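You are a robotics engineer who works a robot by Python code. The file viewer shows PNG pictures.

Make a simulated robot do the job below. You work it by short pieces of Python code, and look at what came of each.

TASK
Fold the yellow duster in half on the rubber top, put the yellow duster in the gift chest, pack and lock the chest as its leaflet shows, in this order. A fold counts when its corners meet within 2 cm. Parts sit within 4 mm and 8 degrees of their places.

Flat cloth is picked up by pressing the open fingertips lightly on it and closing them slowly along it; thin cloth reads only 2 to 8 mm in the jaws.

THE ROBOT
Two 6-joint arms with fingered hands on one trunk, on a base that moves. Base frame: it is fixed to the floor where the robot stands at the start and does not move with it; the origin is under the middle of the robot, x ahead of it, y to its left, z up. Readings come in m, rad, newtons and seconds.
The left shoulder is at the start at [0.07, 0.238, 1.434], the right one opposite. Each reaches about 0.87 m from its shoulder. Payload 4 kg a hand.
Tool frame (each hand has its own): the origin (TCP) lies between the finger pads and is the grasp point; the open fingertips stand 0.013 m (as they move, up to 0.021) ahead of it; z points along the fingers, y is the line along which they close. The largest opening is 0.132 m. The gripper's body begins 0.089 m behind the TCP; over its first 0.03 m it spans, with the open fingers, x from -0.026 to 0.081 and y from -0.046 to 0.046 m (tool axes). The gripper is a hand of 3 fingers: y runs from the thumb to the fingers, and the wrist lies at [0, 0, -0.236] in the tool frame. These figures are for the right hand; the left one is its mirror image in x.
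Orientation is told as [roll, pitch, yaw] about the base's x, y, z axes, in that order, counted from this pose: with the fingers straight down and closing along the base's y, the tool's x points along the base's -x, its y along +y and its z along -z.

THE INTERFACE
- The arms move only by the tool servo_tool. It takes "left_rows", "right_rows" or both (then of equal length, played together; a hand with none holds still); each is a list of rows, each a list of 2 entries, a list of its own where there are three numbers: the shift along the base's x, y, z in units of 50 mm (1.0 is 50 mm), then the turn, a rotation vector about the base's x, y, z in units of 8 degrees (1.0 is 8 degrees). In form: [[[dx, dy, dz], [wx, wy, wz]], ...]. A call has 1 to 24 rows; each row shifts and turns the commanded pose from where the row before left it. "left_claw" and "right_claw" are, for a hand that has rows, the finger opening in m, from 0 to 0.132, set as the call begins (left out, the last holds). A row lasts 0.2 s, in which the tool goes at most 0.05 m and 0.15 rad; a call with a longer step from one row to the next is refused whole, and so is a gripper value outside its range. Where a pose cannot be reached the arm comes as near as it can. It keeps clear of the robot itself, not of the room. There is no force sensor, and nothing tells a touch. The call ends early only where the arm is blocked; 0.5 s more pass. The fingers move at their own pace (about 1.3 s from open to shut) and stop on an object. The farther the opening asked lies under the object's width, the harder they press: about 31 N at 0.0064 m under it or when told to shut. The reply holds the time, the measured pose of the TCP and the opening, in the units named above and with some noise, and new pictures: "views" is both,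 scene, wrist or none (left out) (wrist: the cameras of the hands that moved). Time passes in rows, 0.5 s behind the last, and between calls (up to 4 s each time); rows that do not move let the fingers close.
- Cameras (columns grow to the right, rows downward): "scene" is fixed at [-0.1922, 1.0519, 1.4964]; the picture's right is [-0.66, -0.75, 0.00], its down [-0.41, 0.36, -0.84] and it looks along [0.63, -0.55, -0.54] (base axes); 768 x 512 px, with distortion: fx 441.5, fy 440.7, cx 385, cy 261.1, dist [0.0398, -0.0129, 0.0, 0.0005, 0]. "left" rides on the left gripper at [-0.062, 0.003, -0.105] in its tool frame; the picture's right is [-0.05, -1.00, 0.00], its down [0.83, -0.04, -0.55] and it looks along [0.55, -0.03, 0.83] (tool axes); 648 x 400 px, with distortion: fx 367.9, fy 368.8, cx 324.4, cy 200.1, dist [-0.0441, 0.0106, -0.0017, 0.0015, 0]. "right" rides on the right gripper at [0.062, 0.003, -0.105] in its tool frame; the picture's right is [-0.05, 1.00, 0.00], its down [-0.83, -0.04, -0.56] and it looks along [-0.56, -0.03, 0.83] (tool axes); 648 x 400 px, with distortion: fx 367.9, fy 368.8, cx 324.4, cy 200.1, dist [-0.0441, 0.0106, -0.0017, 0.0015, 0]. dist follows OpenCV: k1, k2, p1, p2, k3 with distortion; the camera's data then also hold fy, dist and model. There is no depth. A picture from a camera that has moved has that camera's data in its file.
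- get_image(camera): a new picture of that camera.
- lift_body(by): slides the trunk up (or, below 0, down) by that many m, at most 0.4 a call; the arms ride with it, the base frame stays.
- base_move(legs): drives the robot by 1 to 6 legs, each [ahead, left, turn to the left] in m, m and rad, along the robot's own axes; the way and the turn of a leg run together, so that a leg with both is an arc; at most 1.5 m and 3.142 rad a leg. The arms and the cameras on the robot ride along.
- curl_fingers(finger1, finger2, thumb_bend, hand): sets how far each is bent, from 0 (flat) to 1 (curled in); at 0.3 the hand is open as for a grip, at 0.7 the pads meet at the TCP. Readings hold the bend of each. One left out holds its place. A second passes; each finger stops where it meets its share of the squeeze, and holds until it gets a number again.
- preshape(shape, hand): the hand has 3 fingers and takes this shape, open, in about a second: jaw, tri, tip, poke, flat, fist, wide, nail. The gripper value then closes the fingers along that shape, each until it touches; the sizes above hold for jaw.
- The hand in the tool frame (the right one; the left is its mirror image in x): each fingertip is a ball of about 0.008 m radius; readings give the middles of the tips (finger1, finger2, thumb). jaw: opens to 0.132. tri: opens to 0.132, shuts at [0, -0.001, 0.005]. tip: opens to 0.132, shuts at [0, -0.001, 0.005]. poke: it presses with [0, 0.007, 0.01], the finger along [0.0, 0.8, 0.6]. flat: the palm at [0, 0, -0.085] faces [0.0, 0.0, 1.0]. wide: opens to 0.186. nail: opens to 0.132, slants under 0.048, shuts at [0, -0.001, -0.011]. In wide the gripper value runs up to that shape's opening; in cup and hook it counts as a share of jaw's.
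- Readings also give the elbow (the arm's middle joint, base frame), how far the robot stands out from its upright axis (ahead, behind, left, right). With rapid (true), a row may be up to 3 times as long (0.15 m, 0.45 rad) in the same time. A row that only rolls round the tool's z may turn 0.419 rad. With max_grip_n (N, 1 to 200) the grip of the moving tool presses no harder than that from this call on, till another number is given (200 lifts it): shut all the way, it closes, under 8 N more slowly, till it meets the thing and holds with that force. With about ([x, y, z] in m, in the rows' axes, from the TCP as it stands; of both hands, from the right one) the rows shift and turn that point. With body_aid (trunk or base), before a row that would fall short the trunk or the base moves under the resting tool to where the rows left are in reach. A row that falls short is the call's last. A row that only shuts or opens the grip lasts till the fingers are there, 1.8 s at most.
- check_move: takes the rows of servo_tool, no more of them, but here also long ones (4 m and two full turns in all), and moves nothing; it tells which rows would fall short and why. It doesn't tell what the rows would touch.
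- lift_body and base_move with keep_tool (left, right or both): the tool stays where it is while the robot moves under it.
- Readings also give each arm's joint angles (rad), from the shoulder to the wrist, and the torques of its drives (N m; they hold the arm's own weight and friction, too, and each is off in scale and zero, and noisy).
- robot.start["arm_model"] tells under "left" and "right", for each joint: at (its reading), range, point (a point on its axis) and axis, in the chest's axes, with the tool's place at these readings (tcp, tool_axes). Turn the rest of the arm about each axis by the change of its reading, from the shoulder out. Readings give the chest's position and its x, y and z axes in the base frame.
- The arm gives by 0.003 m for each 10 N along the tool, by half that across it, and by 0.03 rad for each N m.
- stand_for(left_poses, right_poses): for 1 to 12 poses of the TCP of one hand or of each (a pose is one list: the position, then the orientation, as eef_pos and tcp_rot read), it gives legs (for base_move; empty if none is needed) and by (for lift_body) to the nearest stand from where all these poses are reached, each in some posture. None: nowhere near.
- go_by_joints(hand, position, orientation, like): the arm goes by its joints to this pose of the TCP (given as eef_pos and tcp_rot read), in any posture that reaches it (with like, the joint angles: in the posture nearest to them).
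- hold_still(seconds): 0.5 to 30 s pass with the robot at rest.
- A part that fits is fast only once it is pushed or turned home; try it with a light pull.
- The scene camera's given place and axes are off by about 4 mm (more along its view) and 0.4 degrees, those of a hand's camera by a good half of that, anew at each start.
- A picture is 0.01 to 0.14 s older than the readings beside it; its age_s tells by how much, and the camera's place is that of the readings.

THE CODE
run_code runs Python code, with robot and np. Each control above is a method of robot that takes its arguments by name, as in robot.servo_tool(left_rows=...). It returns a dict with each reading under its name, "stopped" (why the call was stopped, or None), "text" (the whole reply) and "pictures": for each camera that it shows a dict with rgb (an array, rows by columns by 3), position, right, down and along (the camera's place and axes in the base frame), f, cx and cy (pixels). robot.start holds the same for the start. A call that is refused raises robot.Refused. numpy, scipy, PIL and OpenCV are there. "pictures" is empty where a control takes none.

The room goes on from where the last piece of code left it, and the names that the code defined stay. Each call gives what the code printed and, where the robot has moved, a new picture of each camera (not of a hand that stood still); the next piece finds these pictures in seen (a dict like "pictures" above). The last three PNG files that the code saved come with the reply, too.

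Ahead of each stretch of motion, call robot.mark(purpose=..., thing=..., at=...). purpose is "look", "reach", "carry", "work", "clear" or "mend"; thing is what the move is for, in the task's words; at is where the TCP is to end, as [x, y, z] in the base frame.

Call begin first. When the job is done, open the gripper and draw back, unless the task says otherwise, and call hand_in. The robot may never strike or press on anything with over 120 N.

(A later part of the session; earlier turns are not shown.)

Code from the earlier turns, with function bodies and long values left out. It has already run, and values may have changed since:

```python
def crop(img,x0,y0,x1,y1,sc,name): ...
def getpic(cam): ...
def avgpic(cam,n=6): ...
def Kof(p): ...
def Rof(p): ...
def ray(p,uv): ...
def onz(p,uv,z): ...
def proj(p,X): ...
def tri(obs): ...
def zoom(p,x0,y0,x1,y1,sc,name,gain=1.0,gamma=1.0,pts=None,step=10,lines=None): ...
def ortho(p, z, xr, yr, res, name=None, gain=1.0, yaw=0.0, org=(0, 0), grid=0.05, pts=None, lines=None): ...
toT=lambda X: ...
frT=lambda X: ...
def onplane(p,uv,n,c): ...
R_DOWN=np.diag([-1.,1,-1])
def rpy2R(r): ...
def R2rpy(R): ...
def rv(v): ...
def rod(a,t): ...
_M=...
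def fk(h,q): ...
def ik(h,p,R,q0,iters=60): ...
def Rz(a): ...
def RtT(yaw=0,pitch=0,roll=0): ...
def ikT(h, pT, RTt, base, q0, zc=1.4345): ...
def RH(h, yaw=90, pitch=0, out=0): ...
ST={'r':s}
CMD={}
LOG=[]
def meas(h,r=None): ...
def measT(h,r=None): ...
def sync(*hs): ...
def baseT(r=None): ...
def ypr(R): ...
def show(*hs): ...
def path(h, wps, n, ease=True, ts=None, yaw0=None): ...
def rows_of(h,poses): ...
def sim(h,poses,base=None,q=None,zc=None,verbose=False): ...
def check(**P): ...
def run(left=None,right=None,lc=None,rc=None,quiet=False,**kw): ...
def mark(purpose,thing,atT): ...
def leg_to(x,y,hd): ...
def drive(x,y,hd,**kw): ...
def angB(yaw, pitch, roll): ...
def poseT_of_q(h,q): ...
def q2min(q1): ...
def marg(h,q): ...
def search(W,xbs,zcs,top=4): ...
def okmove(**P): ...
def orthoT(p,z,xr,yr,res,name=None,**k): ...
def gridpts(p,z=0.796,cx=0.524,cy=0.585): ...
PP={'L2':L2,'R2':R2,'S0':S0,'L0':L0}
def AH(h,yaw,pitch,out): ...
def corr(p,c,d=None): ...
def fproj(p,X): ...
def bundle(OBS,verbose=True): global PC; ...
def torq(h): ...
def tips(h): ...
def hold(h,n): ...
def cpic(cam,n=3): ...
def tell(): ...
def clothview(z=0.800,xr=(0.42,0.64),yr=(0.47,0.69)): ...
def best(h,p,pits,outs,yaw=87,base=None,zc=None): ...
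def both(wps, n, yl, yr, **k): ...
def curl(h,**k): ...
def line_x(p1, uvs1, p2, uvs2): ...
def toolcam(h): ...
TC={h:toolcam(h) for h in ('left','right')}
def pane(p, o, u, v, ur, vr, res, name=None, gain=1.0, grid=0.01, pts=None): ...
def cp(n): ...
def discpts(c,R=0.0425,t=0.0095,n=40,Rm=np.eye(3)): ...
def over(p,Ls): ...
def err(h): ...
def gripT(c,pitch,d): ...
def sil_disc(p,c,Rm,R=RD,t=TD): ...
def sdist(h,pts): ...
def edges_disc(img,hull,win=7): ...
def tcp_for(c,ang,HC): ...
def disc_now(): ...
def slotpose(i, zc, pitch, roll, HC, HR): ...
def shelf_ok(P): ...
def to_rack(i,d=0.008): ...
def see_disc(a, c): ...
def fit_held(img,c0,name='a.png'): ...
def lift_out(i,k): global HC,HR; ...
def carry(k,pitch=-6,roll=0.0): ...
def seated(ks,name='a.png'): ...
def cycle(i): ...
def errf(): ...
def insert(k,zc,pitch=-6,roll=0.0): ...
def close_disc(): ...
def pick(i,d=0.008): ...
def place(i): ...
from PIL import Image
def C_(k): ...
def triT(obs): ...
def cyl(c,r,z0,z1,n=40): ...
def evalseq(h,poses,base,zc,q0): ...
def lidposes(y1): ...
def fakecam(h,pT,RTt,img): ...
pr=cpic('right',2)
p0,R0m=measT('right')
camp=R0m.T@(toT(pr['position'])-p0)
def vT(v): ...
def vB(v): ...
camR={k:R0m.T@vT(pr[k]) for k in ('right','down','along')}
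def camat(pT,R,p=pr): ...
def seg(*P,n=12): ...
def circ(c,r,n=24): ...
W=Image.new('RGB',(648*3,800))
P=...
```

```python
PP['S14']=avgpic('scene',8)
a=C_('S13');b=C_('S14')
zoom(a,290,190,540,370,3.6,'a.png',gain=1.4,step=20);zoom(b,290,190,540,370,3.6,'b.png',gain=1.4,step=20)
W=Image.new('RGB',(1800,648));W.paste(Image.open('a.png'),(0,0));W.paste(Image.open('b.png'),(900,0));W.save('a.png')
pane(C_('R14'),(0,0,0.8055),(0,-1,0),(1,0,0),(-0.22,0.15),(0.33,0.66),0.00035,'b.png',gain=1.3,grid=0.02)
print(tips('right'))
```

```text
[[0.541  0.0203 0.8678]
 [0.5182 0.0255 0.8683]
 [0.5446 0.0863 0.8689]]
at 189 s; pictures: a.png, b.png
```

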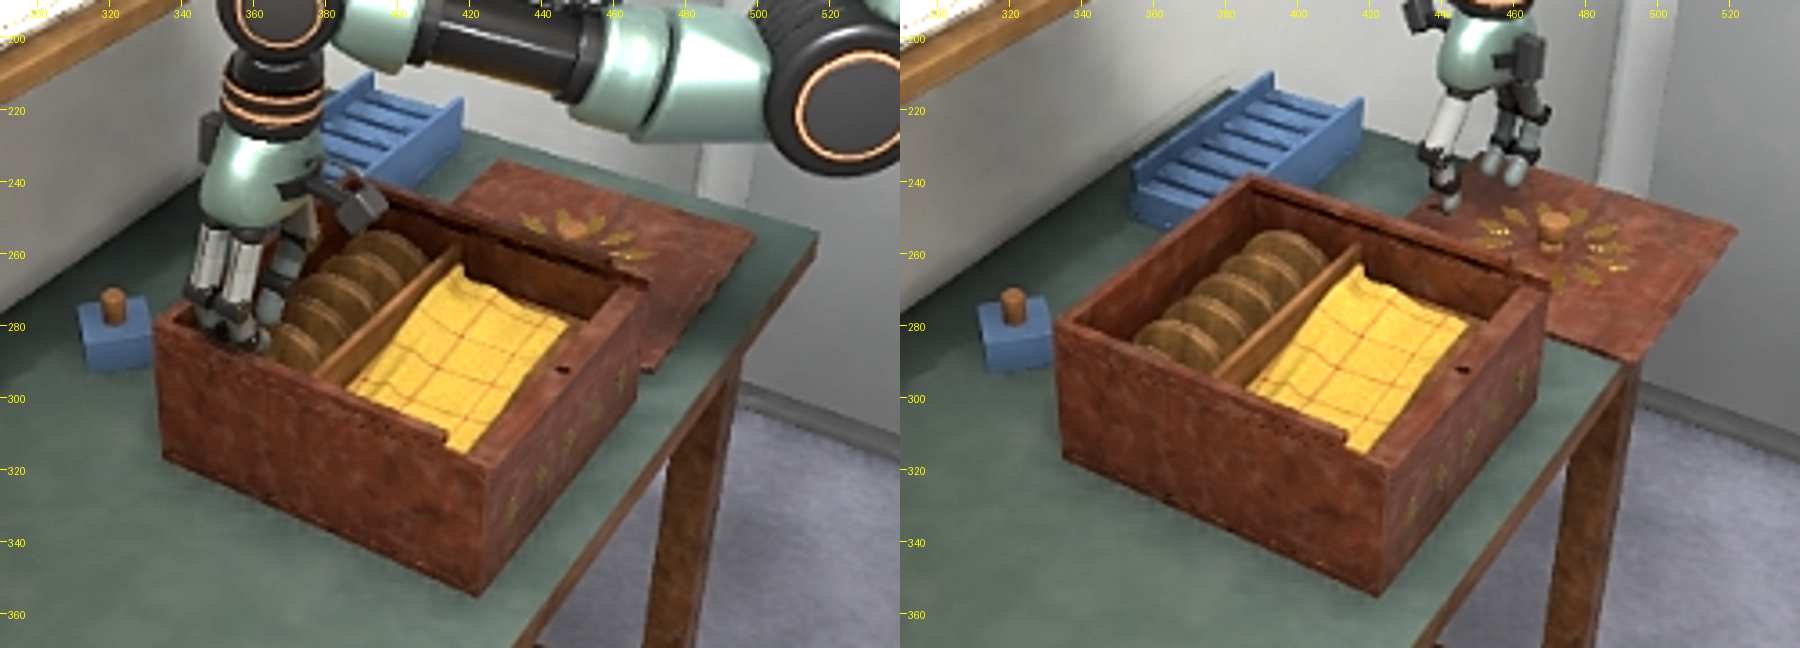

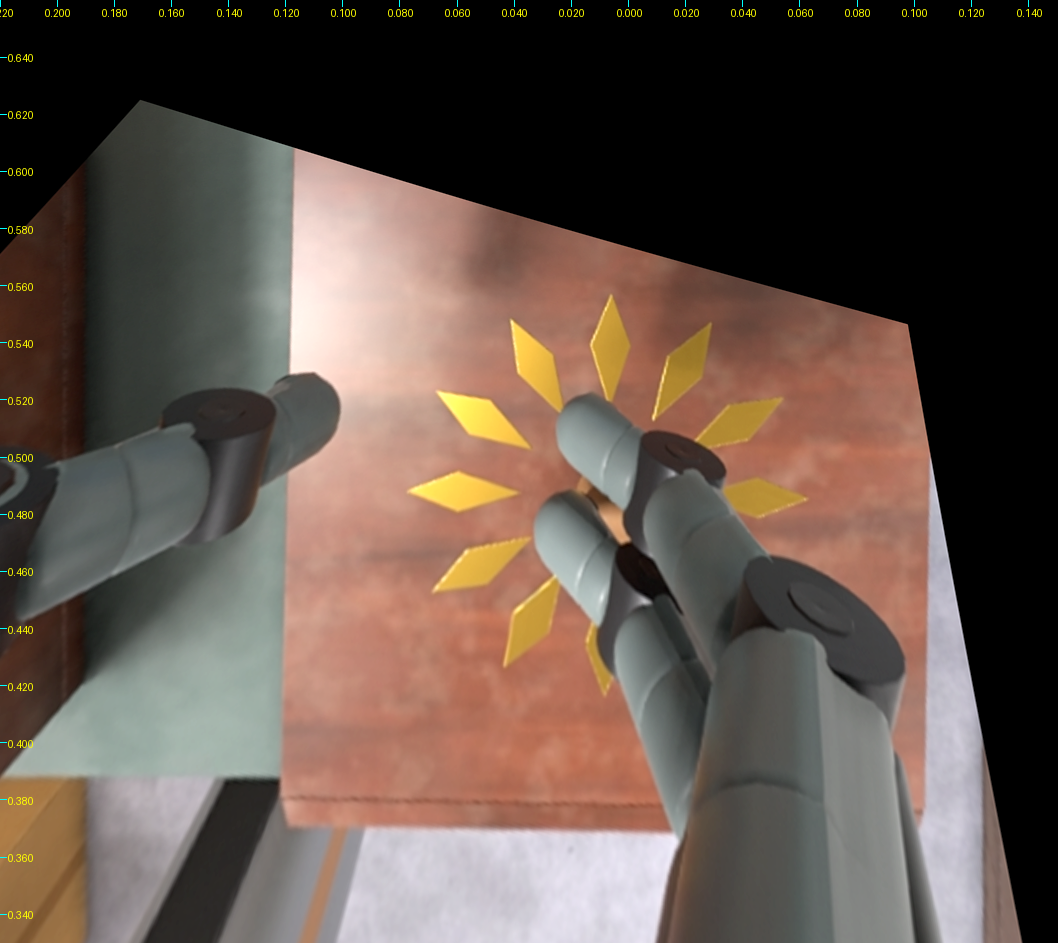

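```python
from scipy.optimize import least_squares
from scipy.ndimage import map_coordinates, gaussian_filter
from scipy.spatial.transform import Rotation as Rot
def lidR(yaw,pitch,roll): return rv([0,np.radians(pitch),0])@rv([np.radians(roll),0,0])@Rz(np.radians(yaw))
def dia_edges(g,fr=(0.25,0.4,0.55,0.7,0.85)):
    ri,rm,ro,w=g;P=[];T=[]
    for k in range(12):
        Rk=Rz(np.radians(30*k));V=[np.array(v) for v in ((ri,0,0),(rm,w,0),(ro,0,0),(rm,-w,0))]
        for a,b in ((V[0],V[1]),(V[2],V[1]),(V[0],V[3]),(V[2],V[3])):
            for f in fr:
                t=(b-a)/np.linalg.norm(b-a);n=np.array([t[1],-t[0],0]);m=a+f*(b-a)
                if n@(m-np.array([rm,0,0]))<0:n=-n
                P.append(Rk@m);T.append(Rk@n)
    return np.array(P),np.array(T)
def gold(p):
    a=p['rgb'].astype(float);return gaussian_filter((a[...,1]-a[...,2])/(a.sum(2)/3+25),0.5)
def fitlid(p,x0,g,free=(0,1,2,3,4,5),fitg=False,rng=(8,4,2.5,2.5),verbose=True):
    # x=(x,y,z of the top face centre, yaw,pitch,roll); lid +x = leading edge
    G=gold(p);Y=gaussian_filter(p['rgb'].astype(float)[...,1]-p['rgb'].astype(float)[...,2],0.4);x=np.array(x0,float);g=np.array(g,float);free=list(free)
    def pr_(x,P): return fproj(p,frT(x[:3]+P@lidR(*x[3:]).T))
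    for s in rng:
        P,N=dia_edges(g);u=pr_(x,P);t=pr_(x,P+0.0005*np.c_[-N[:,1],N[:,0],0*N[:,0]])-u;n=np.c_[t[:,1],-t[:,0]];n/=np.linalg.norm(n,axis=1)[:,None];n*=np.sign(((pr_(x,P+0.0005*N)-u)*n).sum(1))[:,None]
        d=np.arange(-s-1.5,s+1.51,0.25);S=u[:,None]+d[None,:,None]*n[:,None];v=map_coordinates(G,[S[...,1],S[...,0]],order=1,cval=np.nan);y=map_coordinates(Y,[S[...,1],S[...,0]],order=1,cval=np.nan)
        gr=np.nan_to_num(y[:,:-6]-y[:,6:]);j=gr.argmax(1);ii=np.arange(len(j));ok=(np.nan_to_num(v[ii,j])>0.45)&(np.nan_to_num(v[ii,j+6],nan=9)<0.55)&(gr.max(1)>15)&(j>0)&(j<gr.shape[1]-1)
        wgt=np.maximum(gr-0.7*gr.max(1)[:,None],0)*(abs(np.arange(gr.shape[1])[None]-j[:,None])<6);off=(wgt*d[3:-3]).sum(1)/(wgt.sum(1)+1e-9);tgt=u+off[:,None]*n
        def f(z):
            xx=x.copy();xx[free]=z[:len(free)];gg=z[len(free):] if fitg else g
            return ((pr_(xx,dia_edges(gg)[0] if fitg else P)-tgt)*n).sum(1)[ok]
        z0=np.r_[x[free],g] if fitg else x[free];sc=np.r_[np.array([1e-3]*3+[1.]*3)[free],[1e-3]*4 if fitg else []]
        R_=least_squares(f,z0,loss='soft_l1',f_scale=0.3,x_scale=sc);x[free]=R_.x[:len(free)]
        if fitg:g=R_.x[len(free):]
    if verbose: print('lid',np.round(x[:3],4),np.round(x[3:],2),'g',np.round(g,4),'n',ok.sum(),'rms %.2f'%np.sqrt(np.mean(R_.fun**2)))
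    return x,g
p=C_('R14')
x,G0=fitlid(p,(0.4868,0.0075,0.806,179,0,0),(0.0305,0.052,0.070,0.007),free=(0,1,3),fitg=True)
x2,G1=fitlid(p,x,G0,free=(0,1,3,4,5),fitg=True,rng=(2.5,2.5))
for k in ('R8','R9','R11'): fitlid(C_(k),(0.5378,0.0545,0.806,181,0,0),G1,free=(0,1,3),fitg=True);fitlid(C_(k),(0.5378,0.0545,0.806,181,0,0),G1)
def lidlines(x,g=None):
    g=G1 if g is None else g;R=lidR(*x[3:]);ri,rm,ro,w=g;L=[]
    for k in range(12): L.append(frT(x[:3]+np.array([(ri,0,0),(rm,w,0),(ro,0,0),(rm,-w,0),(ri,0,0)])@Rz(np.radians(30*k)).T@R.T))
    return L
zoom(p,280,20,580,280,5,'a.png',gain=1.2,step=20,lines=[fproj(p,l) for l in lidlines(x2)])
R=lidR(*x2[3:]);pane(p,x2[:3]-R[:,2]*0.0005,-R[:,1],R[:,0],(-0.13,0.13),(0.07,0.13),0.00015,'b.png',gain=1.3,grid=0.005)
```

```text
lid [0.4874 0.0075 0.806 ] [178.91   0.     0.  ] g [0.0302 0.0522 0.0703 0.007 ] n 106 rms 0.14
lid [0.4873 0.0075 0.806 ] [178.98   0.12  -0.22] g [0.0302 0.0522 0.0703 0.007 ] n 113 rms 0.11
lid [0.5375 0.0545 0.806 ] [180.91   0.     0.  ] g [0.0296 0.0517 0.0699 0.007 ] n 90 rms 0.10
lid [0.538  0.0538 0.8042] [181.02  -0.29   0.4 ] g [0.0302 0.0522 0.0703 0.007 ] n 92 rms 0.14
lid [0.5378 0.0545 0.806 ] [181.   0.   0.] g [0.0298 0.0519 0.0699 0.007 ] n 83 rms 0.11
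lid [0.5382 0.054  0.8045] [181.07  -0.24   0.27] g [0.0302 0.0522 0.0703 0.007 ] n 87 rms 0.11
lid [0.5403 0.0546 0.806 ] [180.8   0.    0. ] g [0.0293 0.0515 0.0698 0.0069] n 37 rms 0.07
lid [0.5398 0.0539 0.8049] [181.13  -0.72   0.79] g [0.0302 0.0522 0.0703 0.007 ] n 38 rms 0.11
at 189 s; pictures: a.png, b.png
```

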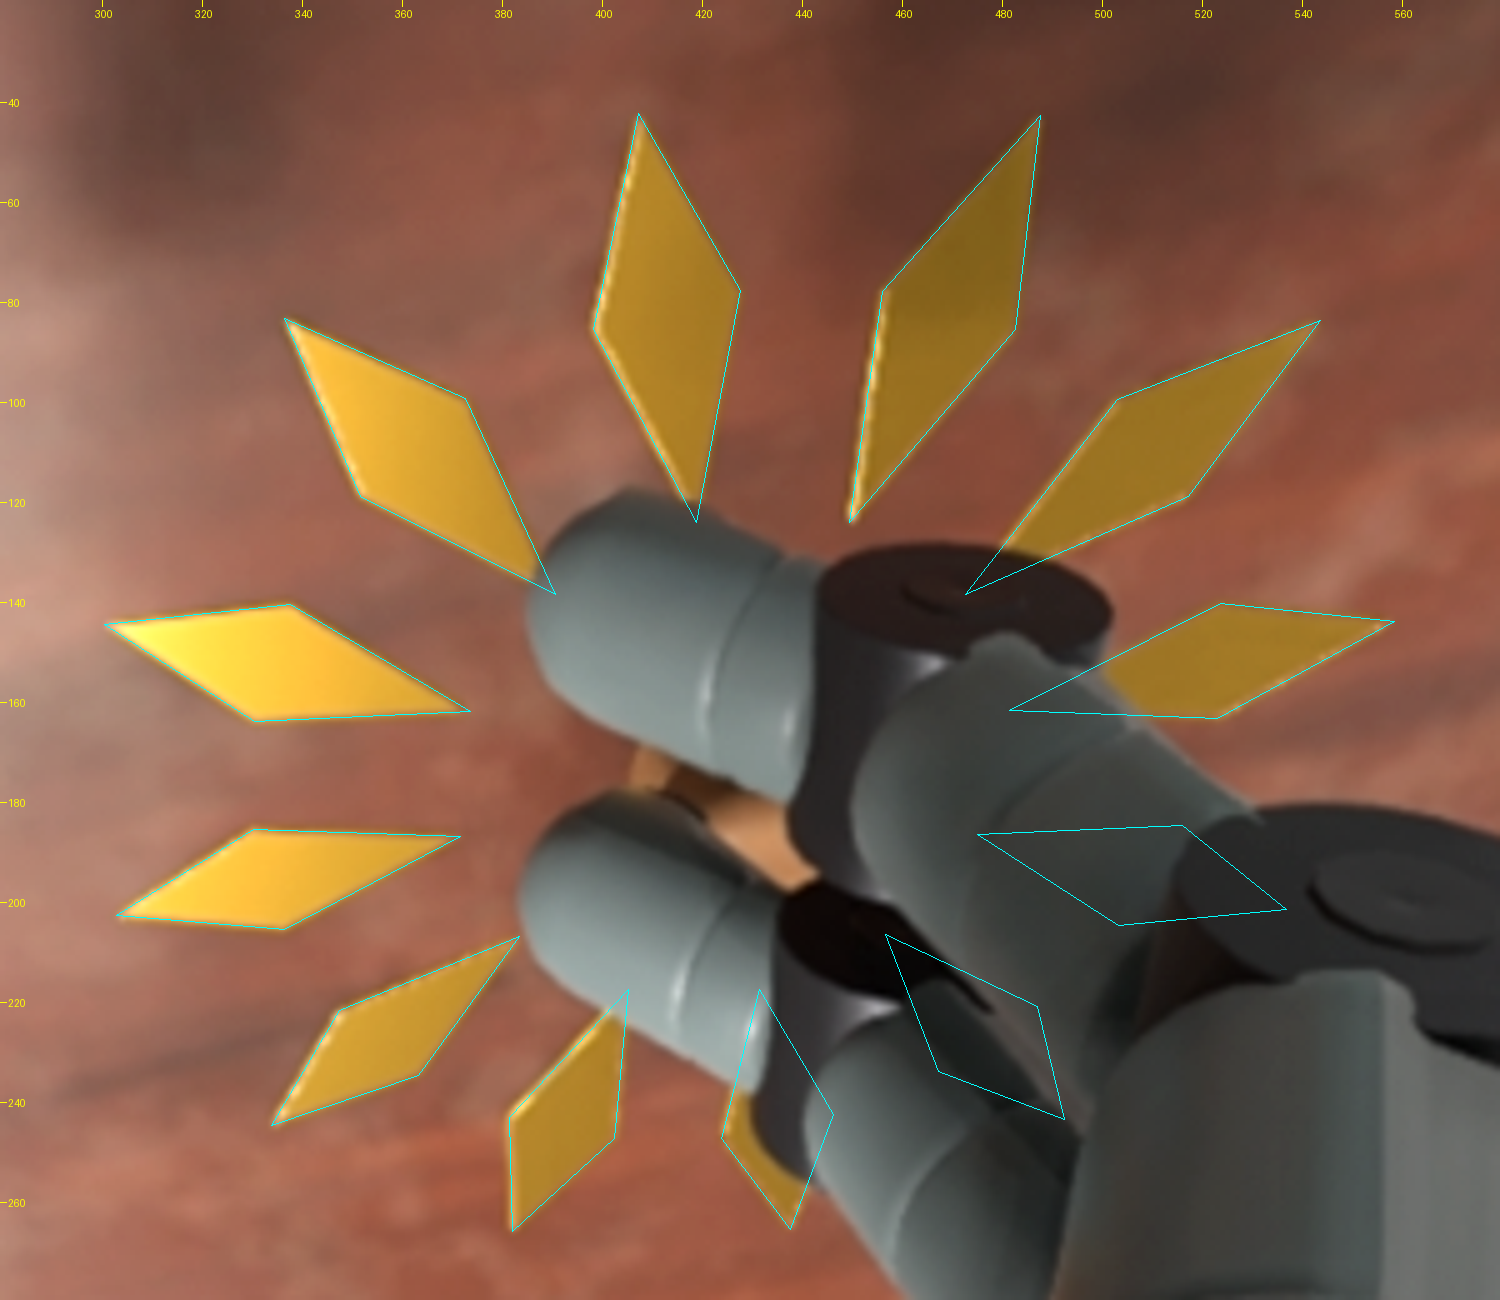

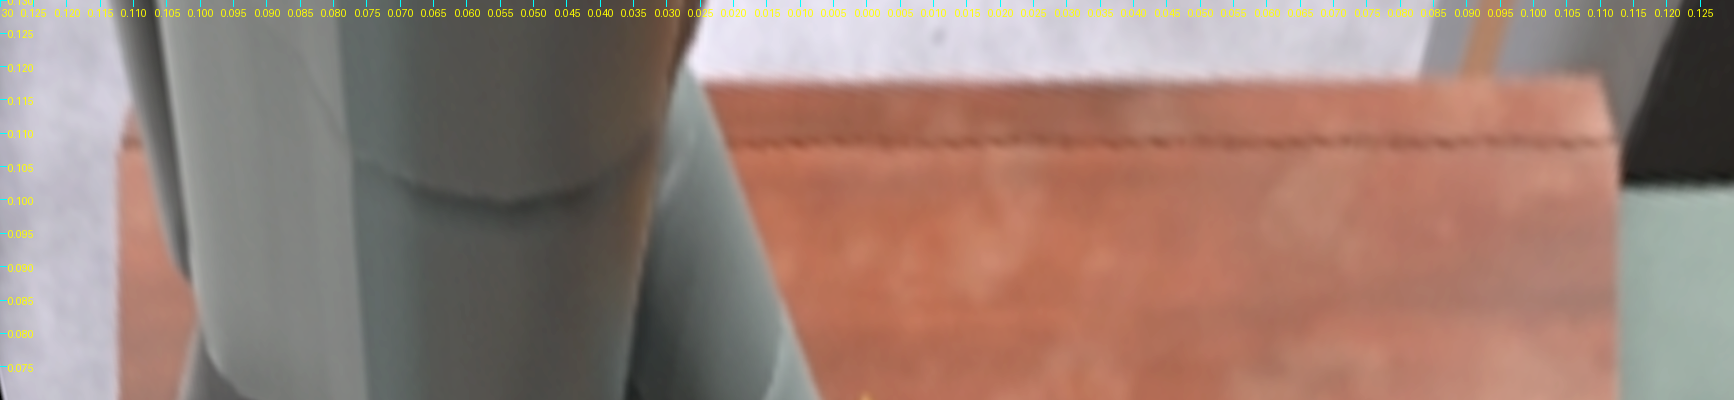

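```python
GD=G1.copy()
e=measT('right')[0]-CMD['right'][0]
tg=np.array([0.4878,0.0088,0.8305])-e
P=path('right',[((tg[0]+0.008,tg[1]+0.007,0.862),(-196.5,0,0)),((tg[0],tg[1],0.848),(-197,0,0)),(tg,(-197,0,0))],7,ts=[0.6,0.8,1.0],yaw0=-193)
print(np.round([p for p,R in P],4))
sim('right',P)
mark('reach','lid',(0.4878,0.0088,0.83))
if okmove(right=P): run(right=P)
PP['R15']=avgpic('right',4);p=C_('R15')
x,_=fitlid(p,(0.4874,0.0075,0.806,179,0,0),GD)
zoom(p,200,80,450,260,6,'a.png',gain=1.3,step=20,lines=[fproj(p,circ((x[0],x[1],z),r)) for z,r in ((0.834,0.0127),(0.818,0.0127),(0.806,0.0105))]);print(tips('right'))
```

```text
[[0.5291 0.0476 0.8746]
 [0.5156 0.0349 0.8719]
 [0.5043 0.0244 0.8672]
 [0.495  0.016  0.861 ]
 [0.4881 0.0101 0.8481]
 [0.4881 0.0101 0.8377]
 [0.4881 0.0101 0.8329]]
right model: margin (0.551, 6) err 0.0000 q end [-0.27  0.79  1.05  0.99 -0.97  1.98]
t 190.7 stopped None base [-0.0413  0.3816 31.6701] zc 1.4861
right T [0.4875 0.009  0.8305] err [-0.7 -1.1 -2.4] ypr [162.9   0.1  -0.1] gap 0.0469 q [-0.291  0.791  1.07   0.983 -0.958  1.995]
lid [0.4876 0.0079 0.8053] [178.88   0.06  -0.05] g [0.0302 0.0522 0.0703 0.007 ] n 75 rms 0.13
[[ 0.489  -0.0251  0.8255]
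 [ 0.4666 -0.0184  0.8261]
 [ 0.497   0.0405  0.8269]]
at 191 s; pictures: scene, right, a.png
```

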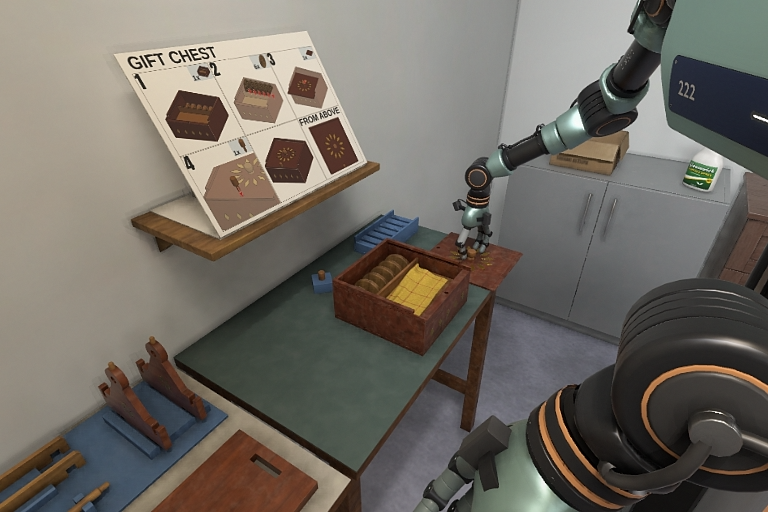

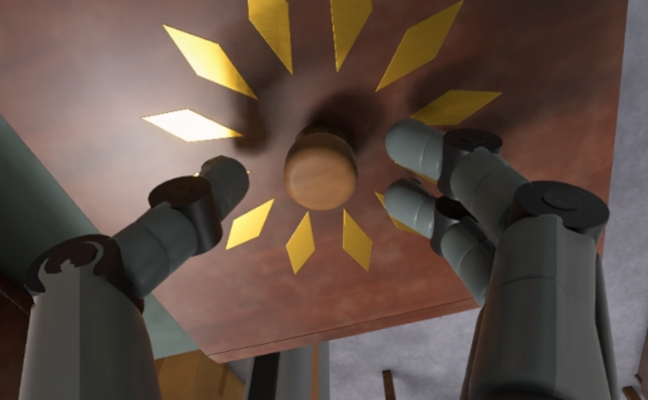

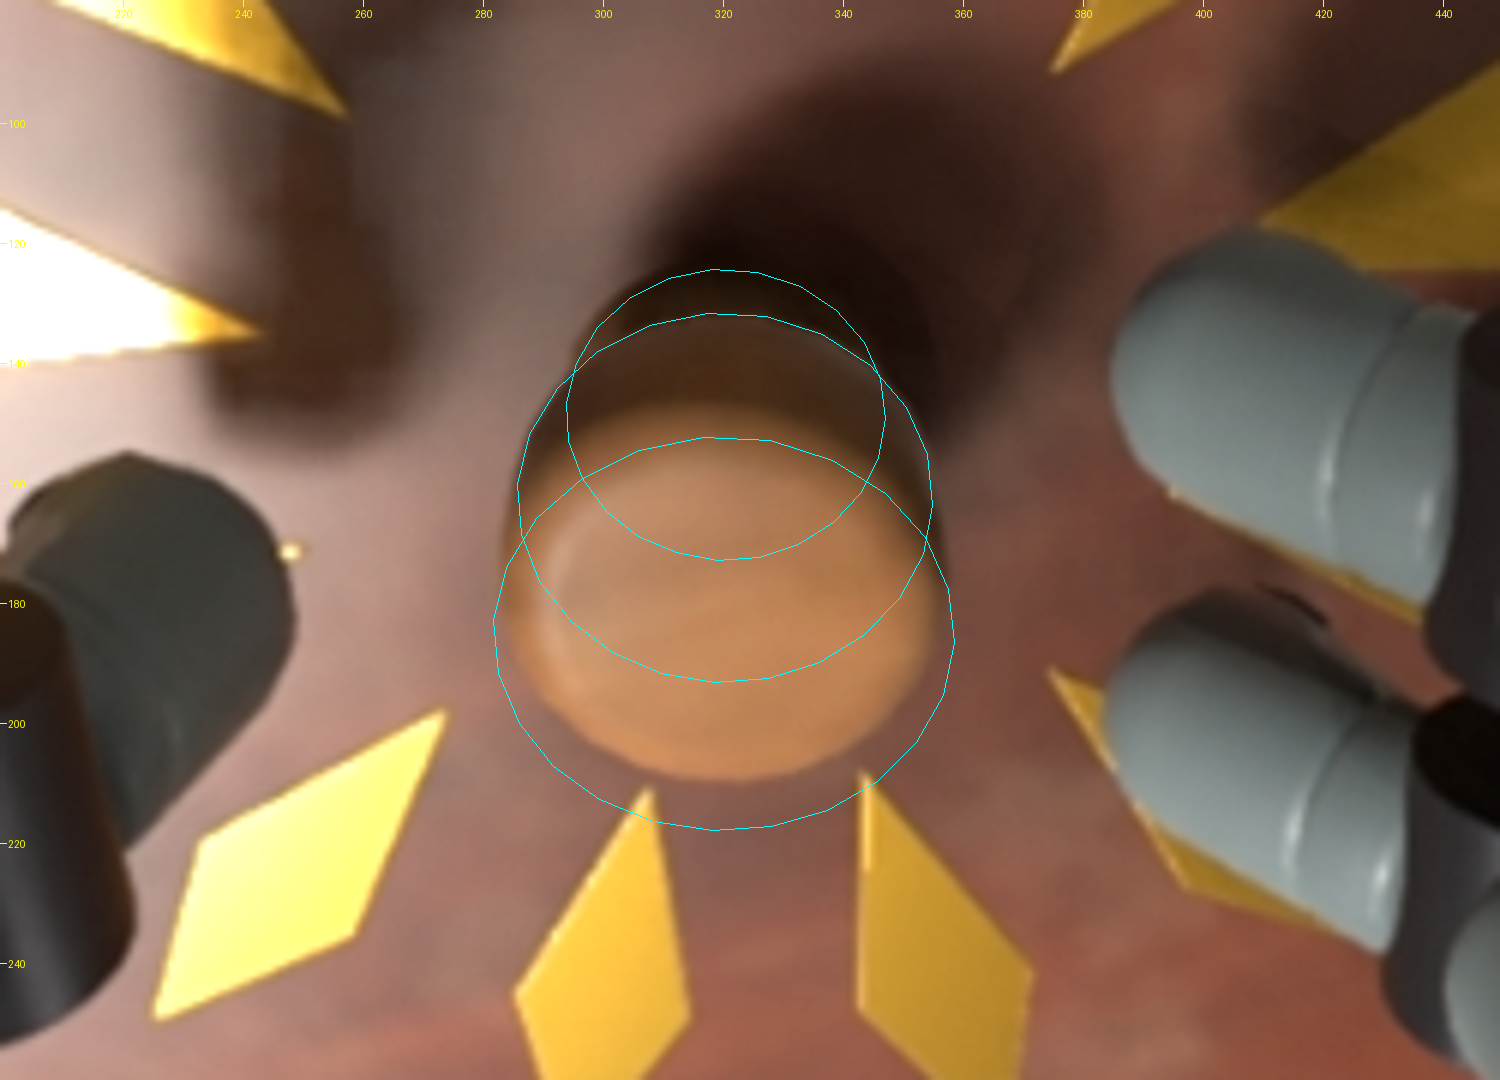

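```python
p0,R0c=CMD['right'];t=(p0+[0,0,-0.002],R0c)
run(right=[t]*4,rc=0.0,max_grip_n=30)
PP['R16']=avgpic('right',4);p=C_('R16')
x,_=fitlid(p,(0.4874,0.0075,0.806,179,0,0),GD);print(tips('right'),torq('right'))
```

```text
t 191.9 stopped None base [-0.0413  0.3816 31.7847] zc 1.4861
right T [0.4871 0.0086 0.8291] err [-1.  -1.5 -1.8] ypr [162.9   0.   -0.1] gap 0.0169 q [-0.286  0.787  1.059  0.979 -0.955  1.988]
lid [0.4882 0.0072 0.8052] [178.83  -0.    -0.08] g [0.0302 0.0522 0.0703 0.007 ] n 53 rms 0.10
[[ 0.4931 -0.012   0.8246]
 [ 0.471  -0.0039  0.8232]
 [ 0.4927  0.0257  0.8239]] [ 1.   12.61  2.67 -0.29  0.21 -0.12]
at 192 s; pictures: scene, right
```

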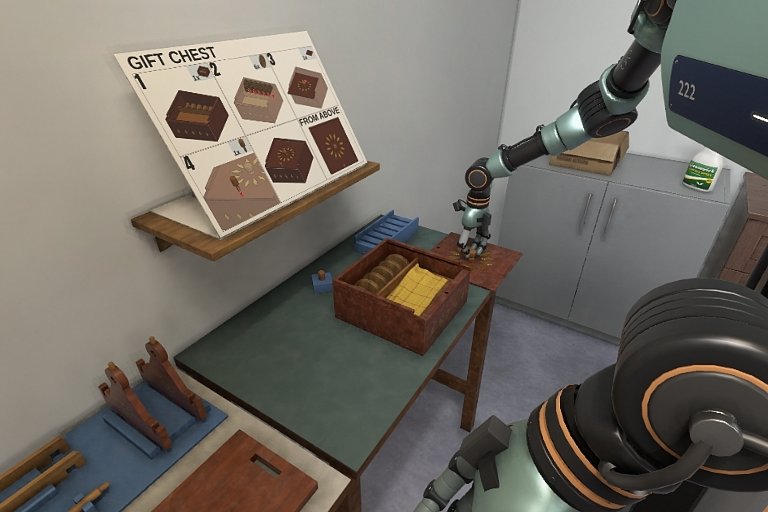

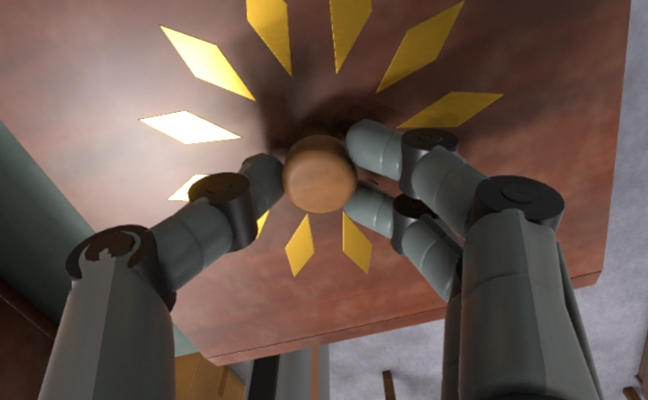

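```python
def inhand(x,h='right'):
    p,R=measT(h);return R.T@(x[:3]-p),R.T@lidR(*x[3:])
def lidnow(ih,h='right',pose=None):
    p,R=pose or measT(h);Rl=R@ih[1];return np.r_[p+R@ih[0],ypr(Rl@R_DOWN)]
IH0=inhand(x);print(IH0[0],lidnow(IH0))
p0,_=CMD['right']
mark('carry','lid',(0.285,0.3115,0.93))
P=path('right',[(p0+[0,0,0.045],(-197,0,0))],4,yaw0=-197)
run(right=P)
p=cpic('right',3);x,_=fitlid(p,lidnow(IH0),GD);IH1=inhand(x);print(IH1[0],np.degrees(Rot.from_matrix(IH1[1]@IH0[1].T).as_rotvec()))
```

```text
[0.0014 0.0009 0.0239] [  0.4882   0.0072   0.8052 178.8252  -0.0029  -0.0771]
t 193.1 stopped None base [-0.0413  0.3816 31.7847] zc 1.4882
right T [0.4875 0.0092 0.8748] err [-0.6 -0.9 -1.1] ypr [162.8   0.   -0.1] gap 0.0154 q [-0.447  0.934  1.278  1.075 -0.967  2.14 ]
lid [0.4886 0.0072 0.8494] [177.97  -0.31   2.13] g [0.0302 0.0522 0.0703 0.007 ] n 49 rms 0.13
[0.0016 0.0015 0.0254] [ 2.201  -0.373   0.7367]
at 193 s; pictures: scene, right
```

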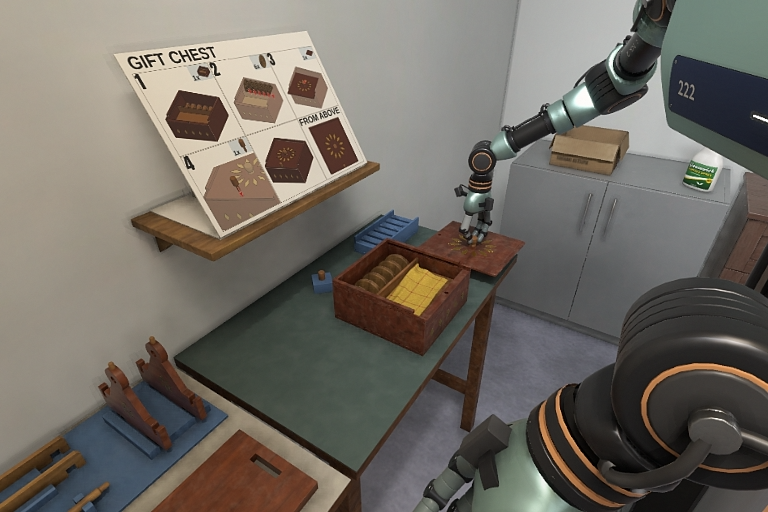

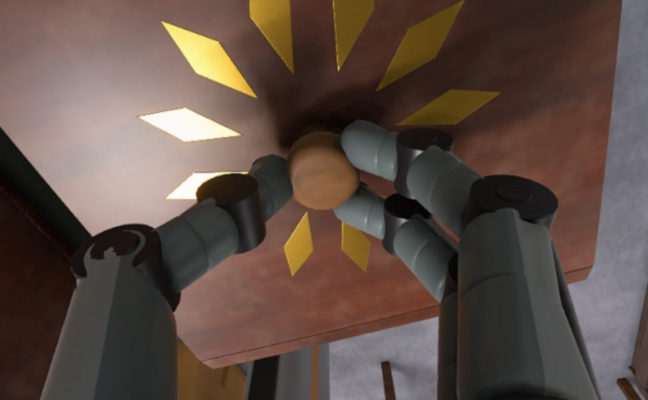

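```python
for r in LOG[-3:]: print(r['time_s'],r['right_finger_gap'],r['right_bend'],r['right_fingertips'])
print(LOG[-1]['text'][-900:])
Rl=lidR(*x[3:]);T_=(tips('right')-x[:3])@Rl;print(T_,np.hypot(T_[:,0],T_[:,1]))
p2=cpic('right',3);x2,_=fitlid(p2,x,GD)
zoom(C_('R16'),170,90,480,280,3,'a.png',gain=1.6,step=20);zoom(p2,170,90,480,280,3,'b.png',gain=1.6,step=20)
W=Image.new('RGB',(1860,570));W.paste(Image.open('a.png'),(0,0));W.paste(Image.open('b.png'),(930,0));W.save('a.png')
zoom(cpic('scene',4),430,180,530,280,9,'b.png',gain=1.5)
```

```text
190.7 0.0469 [0.56, 0.55, 0.56] [[0.0115, 0.0321, 0.005], [-0.0119, 0.0323, 0.0045], [-0.0001, -0.0329, 0.0035]]
191.9 0.0169 [0.64, 0.65, 0.65] [[0.0117, 0.0179, 0.0045], [-0.0118, 0.0166, 0.0059], [0.0003, -0.018, 0.0052]]
193.1 0.0154 [0.65, 0.67, 0.65] [[0.0116, 0.016, 0.0048], [-0.0113, 0.013, 0.0052], [-0.0001, -0.0153, 0.0035]]
 [-0.211, 0.976, 0.0, 2.25, 0.785, -1.29, -1.459]
left_joint torques: [5.84, 8.54, -0.39, 3.3, -0.15, 0.39, 0.06]
left_elbow: [-0.4686, 0.7386, 1.3066]
right_eef_pos: [0.4661, 0.1432, 0.8748]
right_tcp_rot: [0.002, 0.0, 3.121]
right_finger_gap: 0.0154
right_shape: jaw
right_bend: [0.65, 0.67, 0.65]
right_fingertips: [[0.0116, 0.016, 0.0048], [-0.0113, 0.013, 0.0052], [-0.0001, -0.0153, 0.0035]]
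right_joint angles: [-0.447, 0.934, 0.0, 1.278, 1.075, -0.967, 2.14]
right_joint torques: [1.56, 13.84, -0.23, 2.02, -0.2, 0.2, -0.21]
right_elbow: [0.2367, 0.0351, 1.3034]
right joints allow a turn about the tool's z of: [0.873, -5.061]
trunk travel left (down, up): [-0.933, 0.007]
robot x, y, heading: [-0.1449, 0.3554, 0.834]
stands out: [0.477, 0.268, 0.583, 0.668]
chest position: [-0.1374, 0.3565, 1.4882]
chest axes: [[0.6711, 0.7414, -0.0012], [-0.7414, 0.6711, 0.0007], [0.0014, 0.0004, 1.0]]
[[-0.006   0.0158  0.0212]
 [ 0.0154  0.0069  0.0205]
 [-0.0029 -0.0175  0.0212]] [0.0169 0.0168 0.0178]
lid [0.4886 0.0072 0.8494] [177.97  -0.21   2.09] g [0.0302 0.0522 0.0703 0.007 ] n 41 rms 0.13
at 193 s; pictures: a.png, b.png
```

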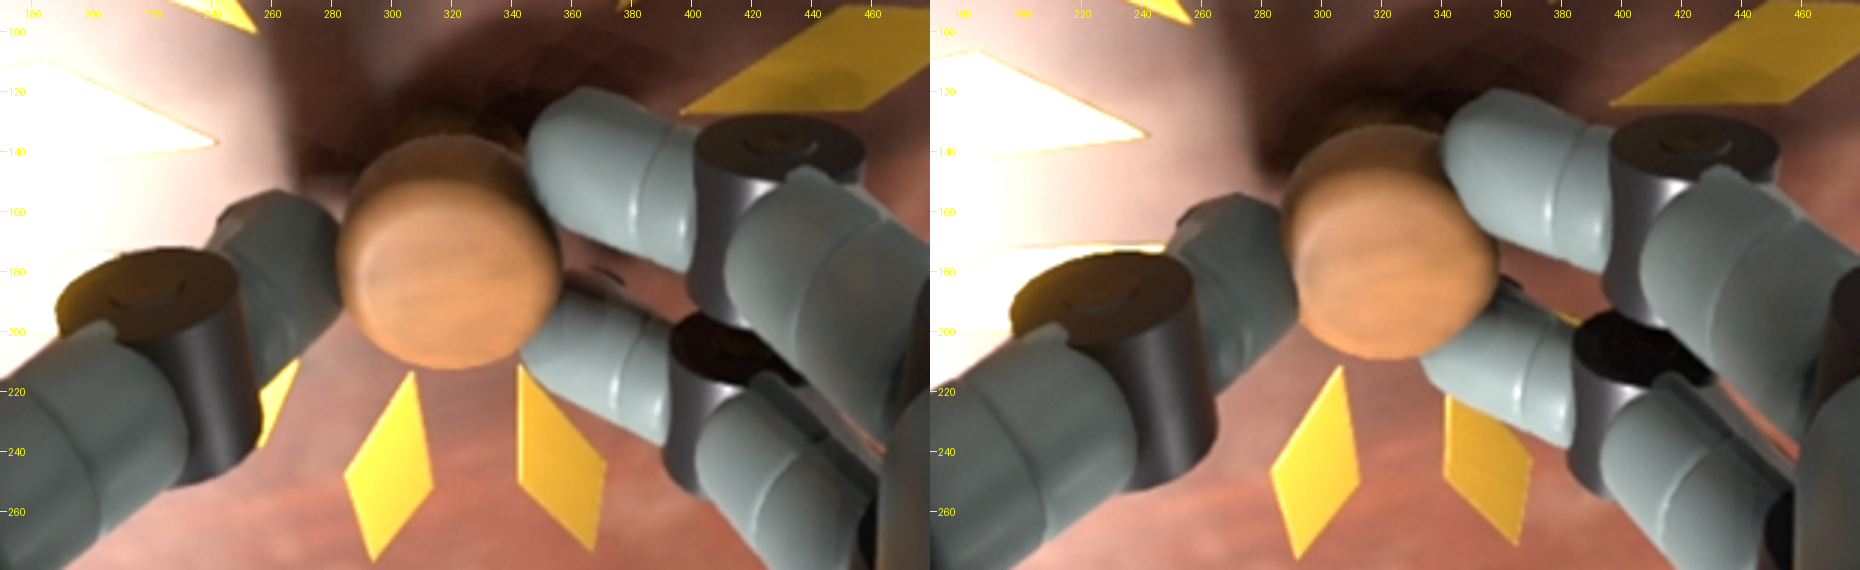

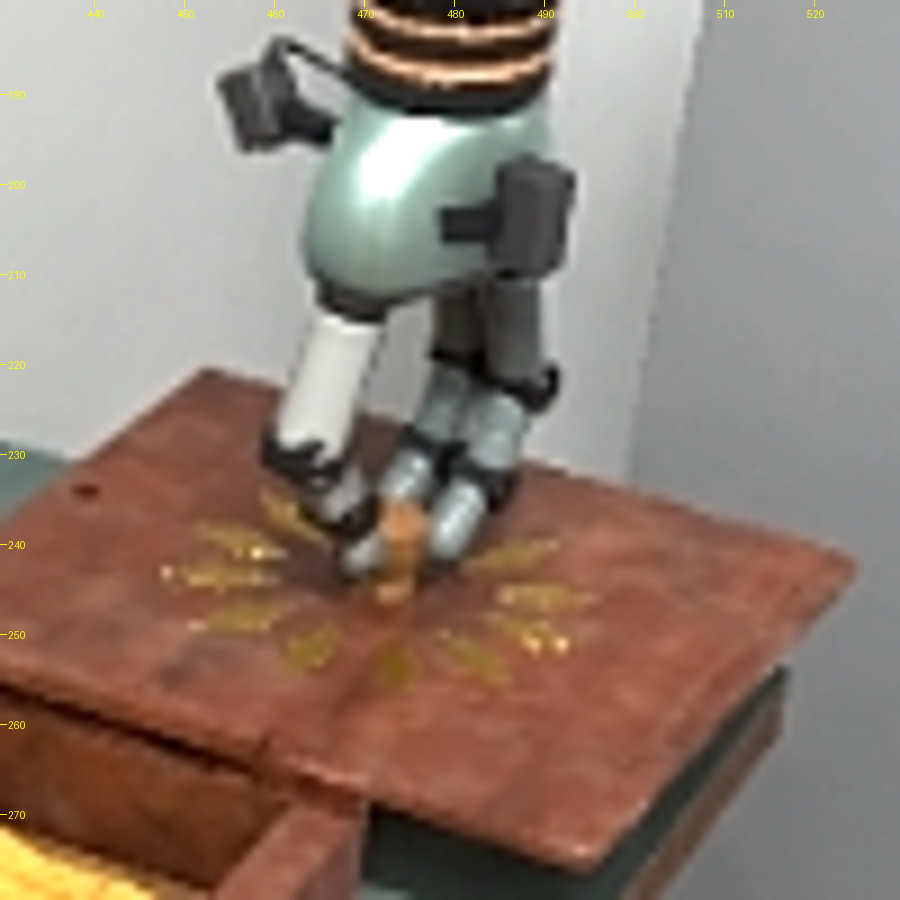

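```python
P=path('right',[((0.478,0.016,0.93),(-178,0,0)),((0.455,0.04,0.965),(-150,0,0))],7,ts=[0.5,1.0],yaw0=-197)
sim('right',P)
if okmove(right=P): run(right=P)
p=cpic('right',3);x,_=fitlid(p,lidnow(IH1),GD);IH2=inhand(x);print(IH2[0],np.degrees(Rot.from_matrix(IH2[1]@IH0[1].T).as_rotvec()));print(ST['r']['right_fingertips'])
```

```text
right model: margin (0.109, 4) err 0.0234 q end [-0.8   1.31  1.69  1.24 -0.82  1.73]
right hand would fall short: row 5, 6, 7 (row 5: the arm can't take that pose from this posture; short by 0.003 m and 0.035 rad; no clear posture reaches the last pose from here; it does with the base -0.071 m ahead and 0.071 to the left; it does with the tool turned by [-0.175, -0.192, 0.0] rad about the base axes; with body_aid the robot looks for a place from which the rows are in reach)
right fingertips at the last pose, as now bent (base frame): [[0.446, 0.16, 0.958], [0.427, 0.145, 0.958], [0.416, 0.173, 0.96]]
lid [0.4886 0.0072 0.8495] [177.98  -0.29   2.09] g [0.0302 0.0522 0.0703 0.007 ] n 54 rms 0.13
[0.0016 0.0015 0.0253] [ 2.1583 -0.3782  0.728 ]
[[0.0116, 0.016, 0.0048], [-0.0113, 0.013, 0.0052], [-0.0001, -0.0153, 0.0035]]
at 193 s; pictures: scene
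```

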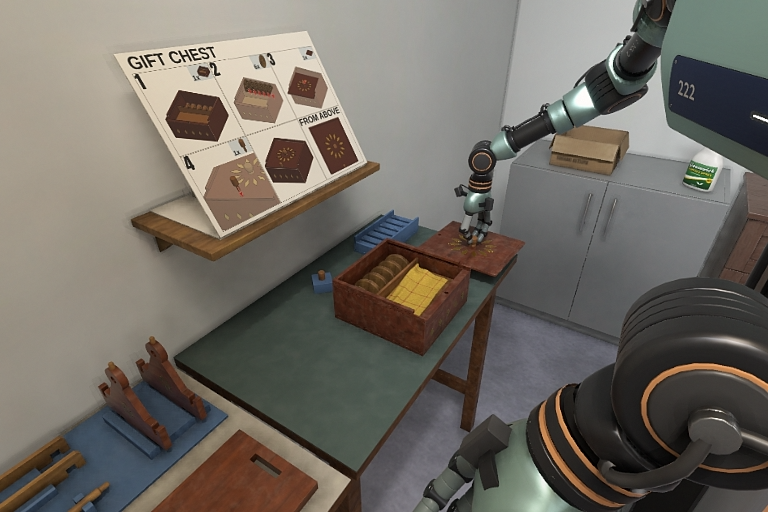

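```python
qR=np.array(ST['r']['right_joint angles']);B=baseT()
xs=[0.56,0.52,0.48,0.44,0.40,0.36,0.32,0.285];ys=[0.3115,0.26,0.21,0.16,0.11,0.06,0.01]
for z in (0.88,0.92,0.955):
    T=np.zeros((len(xs),len(ys)))
    for i,a in enumerate(xs):
        for j,b in enumerate(ys):
            q,e,mg,pts=ikT('right',(a,b,z),RtT(-110,0,0),B,np.array([0,0.5,0,1.5,0.5,-1.3,0.5]),1.488);T[i,j]=marg('right',q)-10*e
    print(z,'cols y',ys);print(np.c_[xs,np.round(T,2)])
print(_M['right']['rng'])
```

```text
0.88 cols y [0.3115, 0.26, 0.21, 0.16, 0.11, 0.06, 0.01]
[[ 0.56   0.61   0.63   0.66   0.68   0.63   0.54   0.42 ]
 [ 0.52   0.57   0.6    0.65   0.72   0.81   0.74   0.63 ]
 [ 0.48   0.54   0.59   0.66   0.75   0.81   0.74   0.69 ]
 [ 0.44   0.53   0.58   0.67   0.76   0.67   0.58   0.51 ]
 [ 0.4    0.53   0.59   0.68   0.64   0.54   0.43   0.34 ]
 [ 0.36   0.53   0.6    0.63   0.53   0.42   0.3    0.2  ]
 [ 0.32   0.44   0.6    0.53   0.42   0.31   0.19   0.08 ]
 [ 0.285  0.29   0.54   0.44   0.34   0.22   0.1   -0.04 ]]
0.92 cols y [0.3115, 0.26, 0.21, 0.16, 0.11, 0.06, 0.01]
[[ 0.56   0.48   0.51   0.56   0.63   0.71   0.72   0.61 ]
 [ 0.52   0.44   0.49   0.56   0.66   0.77   0.81   0.75 ]
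 [ 0.48   0.42   0.48   0.58   0.7    0.73   0.62   0.52 ]
 [ 0.44   0.41   0.48   0.6    0.7    0.57   0.43   0.29 ]
 [ 0.4    0.41   0.49   0.62   0.57   0.42   0.24   0.02 ]
 [ 0.36   0.42   0.5    0.53   0.45   0.29   0.07  -1.71 ]
 [ 0.32   0.44   0.45   0.45   0.34   0.17  -1.33  -1.45 ]
 [ 0.285  0.28   0.4    0.39   0.25   0.08  -1.96  -2.14 ]]
0.955 cols y [0.3115, 0.26, 0.21, 0.16, 0.11, 0.06, 0.01]
[[ 0.56   0.38   0.42   0.49   0.57   0.68   0.78   0.74 ]
 [ 0.52   0.35   0.41   0.5    0.62   0.76   0.7    0.59 ]
 [ 0.48   0.32   0.4    0.52   0.68   0.64   0.45   0.19 ]
 [ 0.44   0.31   0.41   0.55   0.64   0.44   0.1   -0.4  ]
 [ 0.4    0.31   0.41   0.51   0.49   0.23  -0.54  -0.64 ]
 [ 0.36   0.31   0.42   0.41   0.36  -0.07  -1.15  -1.35 ]
 [ 0.32   0.34   0.34   0.33   0.25  -0.8   -1.44  -1.76 ]
 [ 0.285  0.27   0.28   0.27   0.16  -0.72  -1.57  -2.24 ]]
[[-1.1519  2.9671]
 [-0.4014  2.5656]
 [ 0.      0.    ]
 [ 0.0349  2.5133]
 [-2.8623  2.8623]
 [-2.0071  2.0071]
 [-3.002   3.002 ]]
at 193 s; pictures: none, as the robot has not moved
```

```python
P=path('right',[((0.503,0.022,0.935),(-180,0,0)),((0.50,0.075,0.967),(-155,0,0))],6,ts=[0.5,1.0],yaw0=-197)
print(np.round([p for p,R in P],3))
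q=sim('right',P)
if okmove(right=P): run(right=P)
p=cpic('right',3);x,_=fitlid(p,lidnow(IH1),GD);IH2=inhand(x);print(IH2[0],np.degrees(Rot.from_matrix(IH2[1]@IH0[1].T).as_rotvec()));print(ST['r']['right_fingertips'])
```

```text
[[0.493 0.011 0.892]
 [0.501 0.016 0.919]
 [0.503 0.024 0.938]
 [0.503 0.042 0.954]
 [0.501 0.064 0.964]
 [0.5   0.075 0.967]]
right model: margin (0.554, 3) err 0.0000 q end [-0.57  1.21  1.63  1.18 -1.02  1.76]
Traceback (most recent call last):
  File "code97", line 4, in <module>
    if okmove(right=P): run(right=P)
                        ~~~^^^^^^^^^
  File "code9", line 59, in run
    r=robot.servo_tool(**kw);ST['r']=r;LOG.append(r)
Refused: row 4 steps farther than a row can; nothing moved
at 193 s; pictures: scene
```

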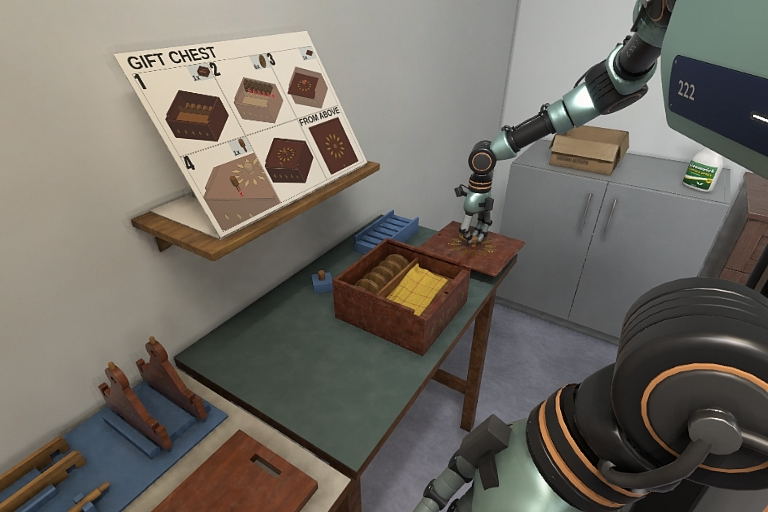

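```python
def lid_clear(P,ih):
    e=np.concatenate([np.linspace(a,b,12) for a,b in (((0.118,0.112),(0.118,-0.112)),((0.118,-0.112),(-0.117,-0.112)),((-0.117,-0.112),(-0.117,0.112)),((-0.117,0.112),(0.118,0.112)))]);E=np.c_[e,np.full(len(e),-0.0065)];out=[]
    for p,R in P:
        X=p+[0,0,-0.002]+R@ih[0]+E@(R@ih[1]).T;d=np.maximum(np.maximum(np.array([0.4165,0.1945,0.79])-X,X-np.array([0.659,0.428,0.9115])),0);out.append(np.linalg.norm(d,axis=1).min())
    return np.round(out,3)
P=path('right',[((0.503,0.02,0.938),(-179,0,0)),((0.50,0.075,0.967),(-157,0,0))],7,ts=[0.5,1.0],yaw0=-197)
print(lid_clear(P,IH1));q=sim('right',P)
if okmove(right=P): run(right=P)
p=cpic('right',3);x,_=fitlid(p,lidnow(IH1),GD);IH2=inhand(x);print(IH2[0],np.degrees(Rot.from_matrix(IH2[1]@IH0[1].T).as_rotvec()));print(ST['r']['right_fingertips'])
```

```text
[0.071 0.056 0.041 0.023 0.018 0.023 0.025]
right model: margin (0.538, 4) err 0.0000 q end [-0.57  1.21  1.63  1.18 -1.02  1.79]
t 195.5 stopped None base [-0.0413  0.3816 31.6701] zc 1.4882
right T [0.4992 0.075  0.9647] err [-0.8  0.  -2.3] ypr [-157.2    0.     0.1] gap 0.0154 q [-0.623  1.246  1.662  1.185 -0.977  1.834]
lid [0.5002 0.0747 0.94  ] [-142.17    1.41    1.56] g [0.0302 0.0522 0.0703 0.007 ] n 73 rms 0.14
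[0.0007 0.0007 0.0247] [ 1.8824 -0.7393  0.8456]
[[0.0116, 0.016, 0.0048], [-0.0113, 0.013, 0.0052], [-0.0001, -0.0153, 0.0035]]
at 196 s; pictures: scene, right
```

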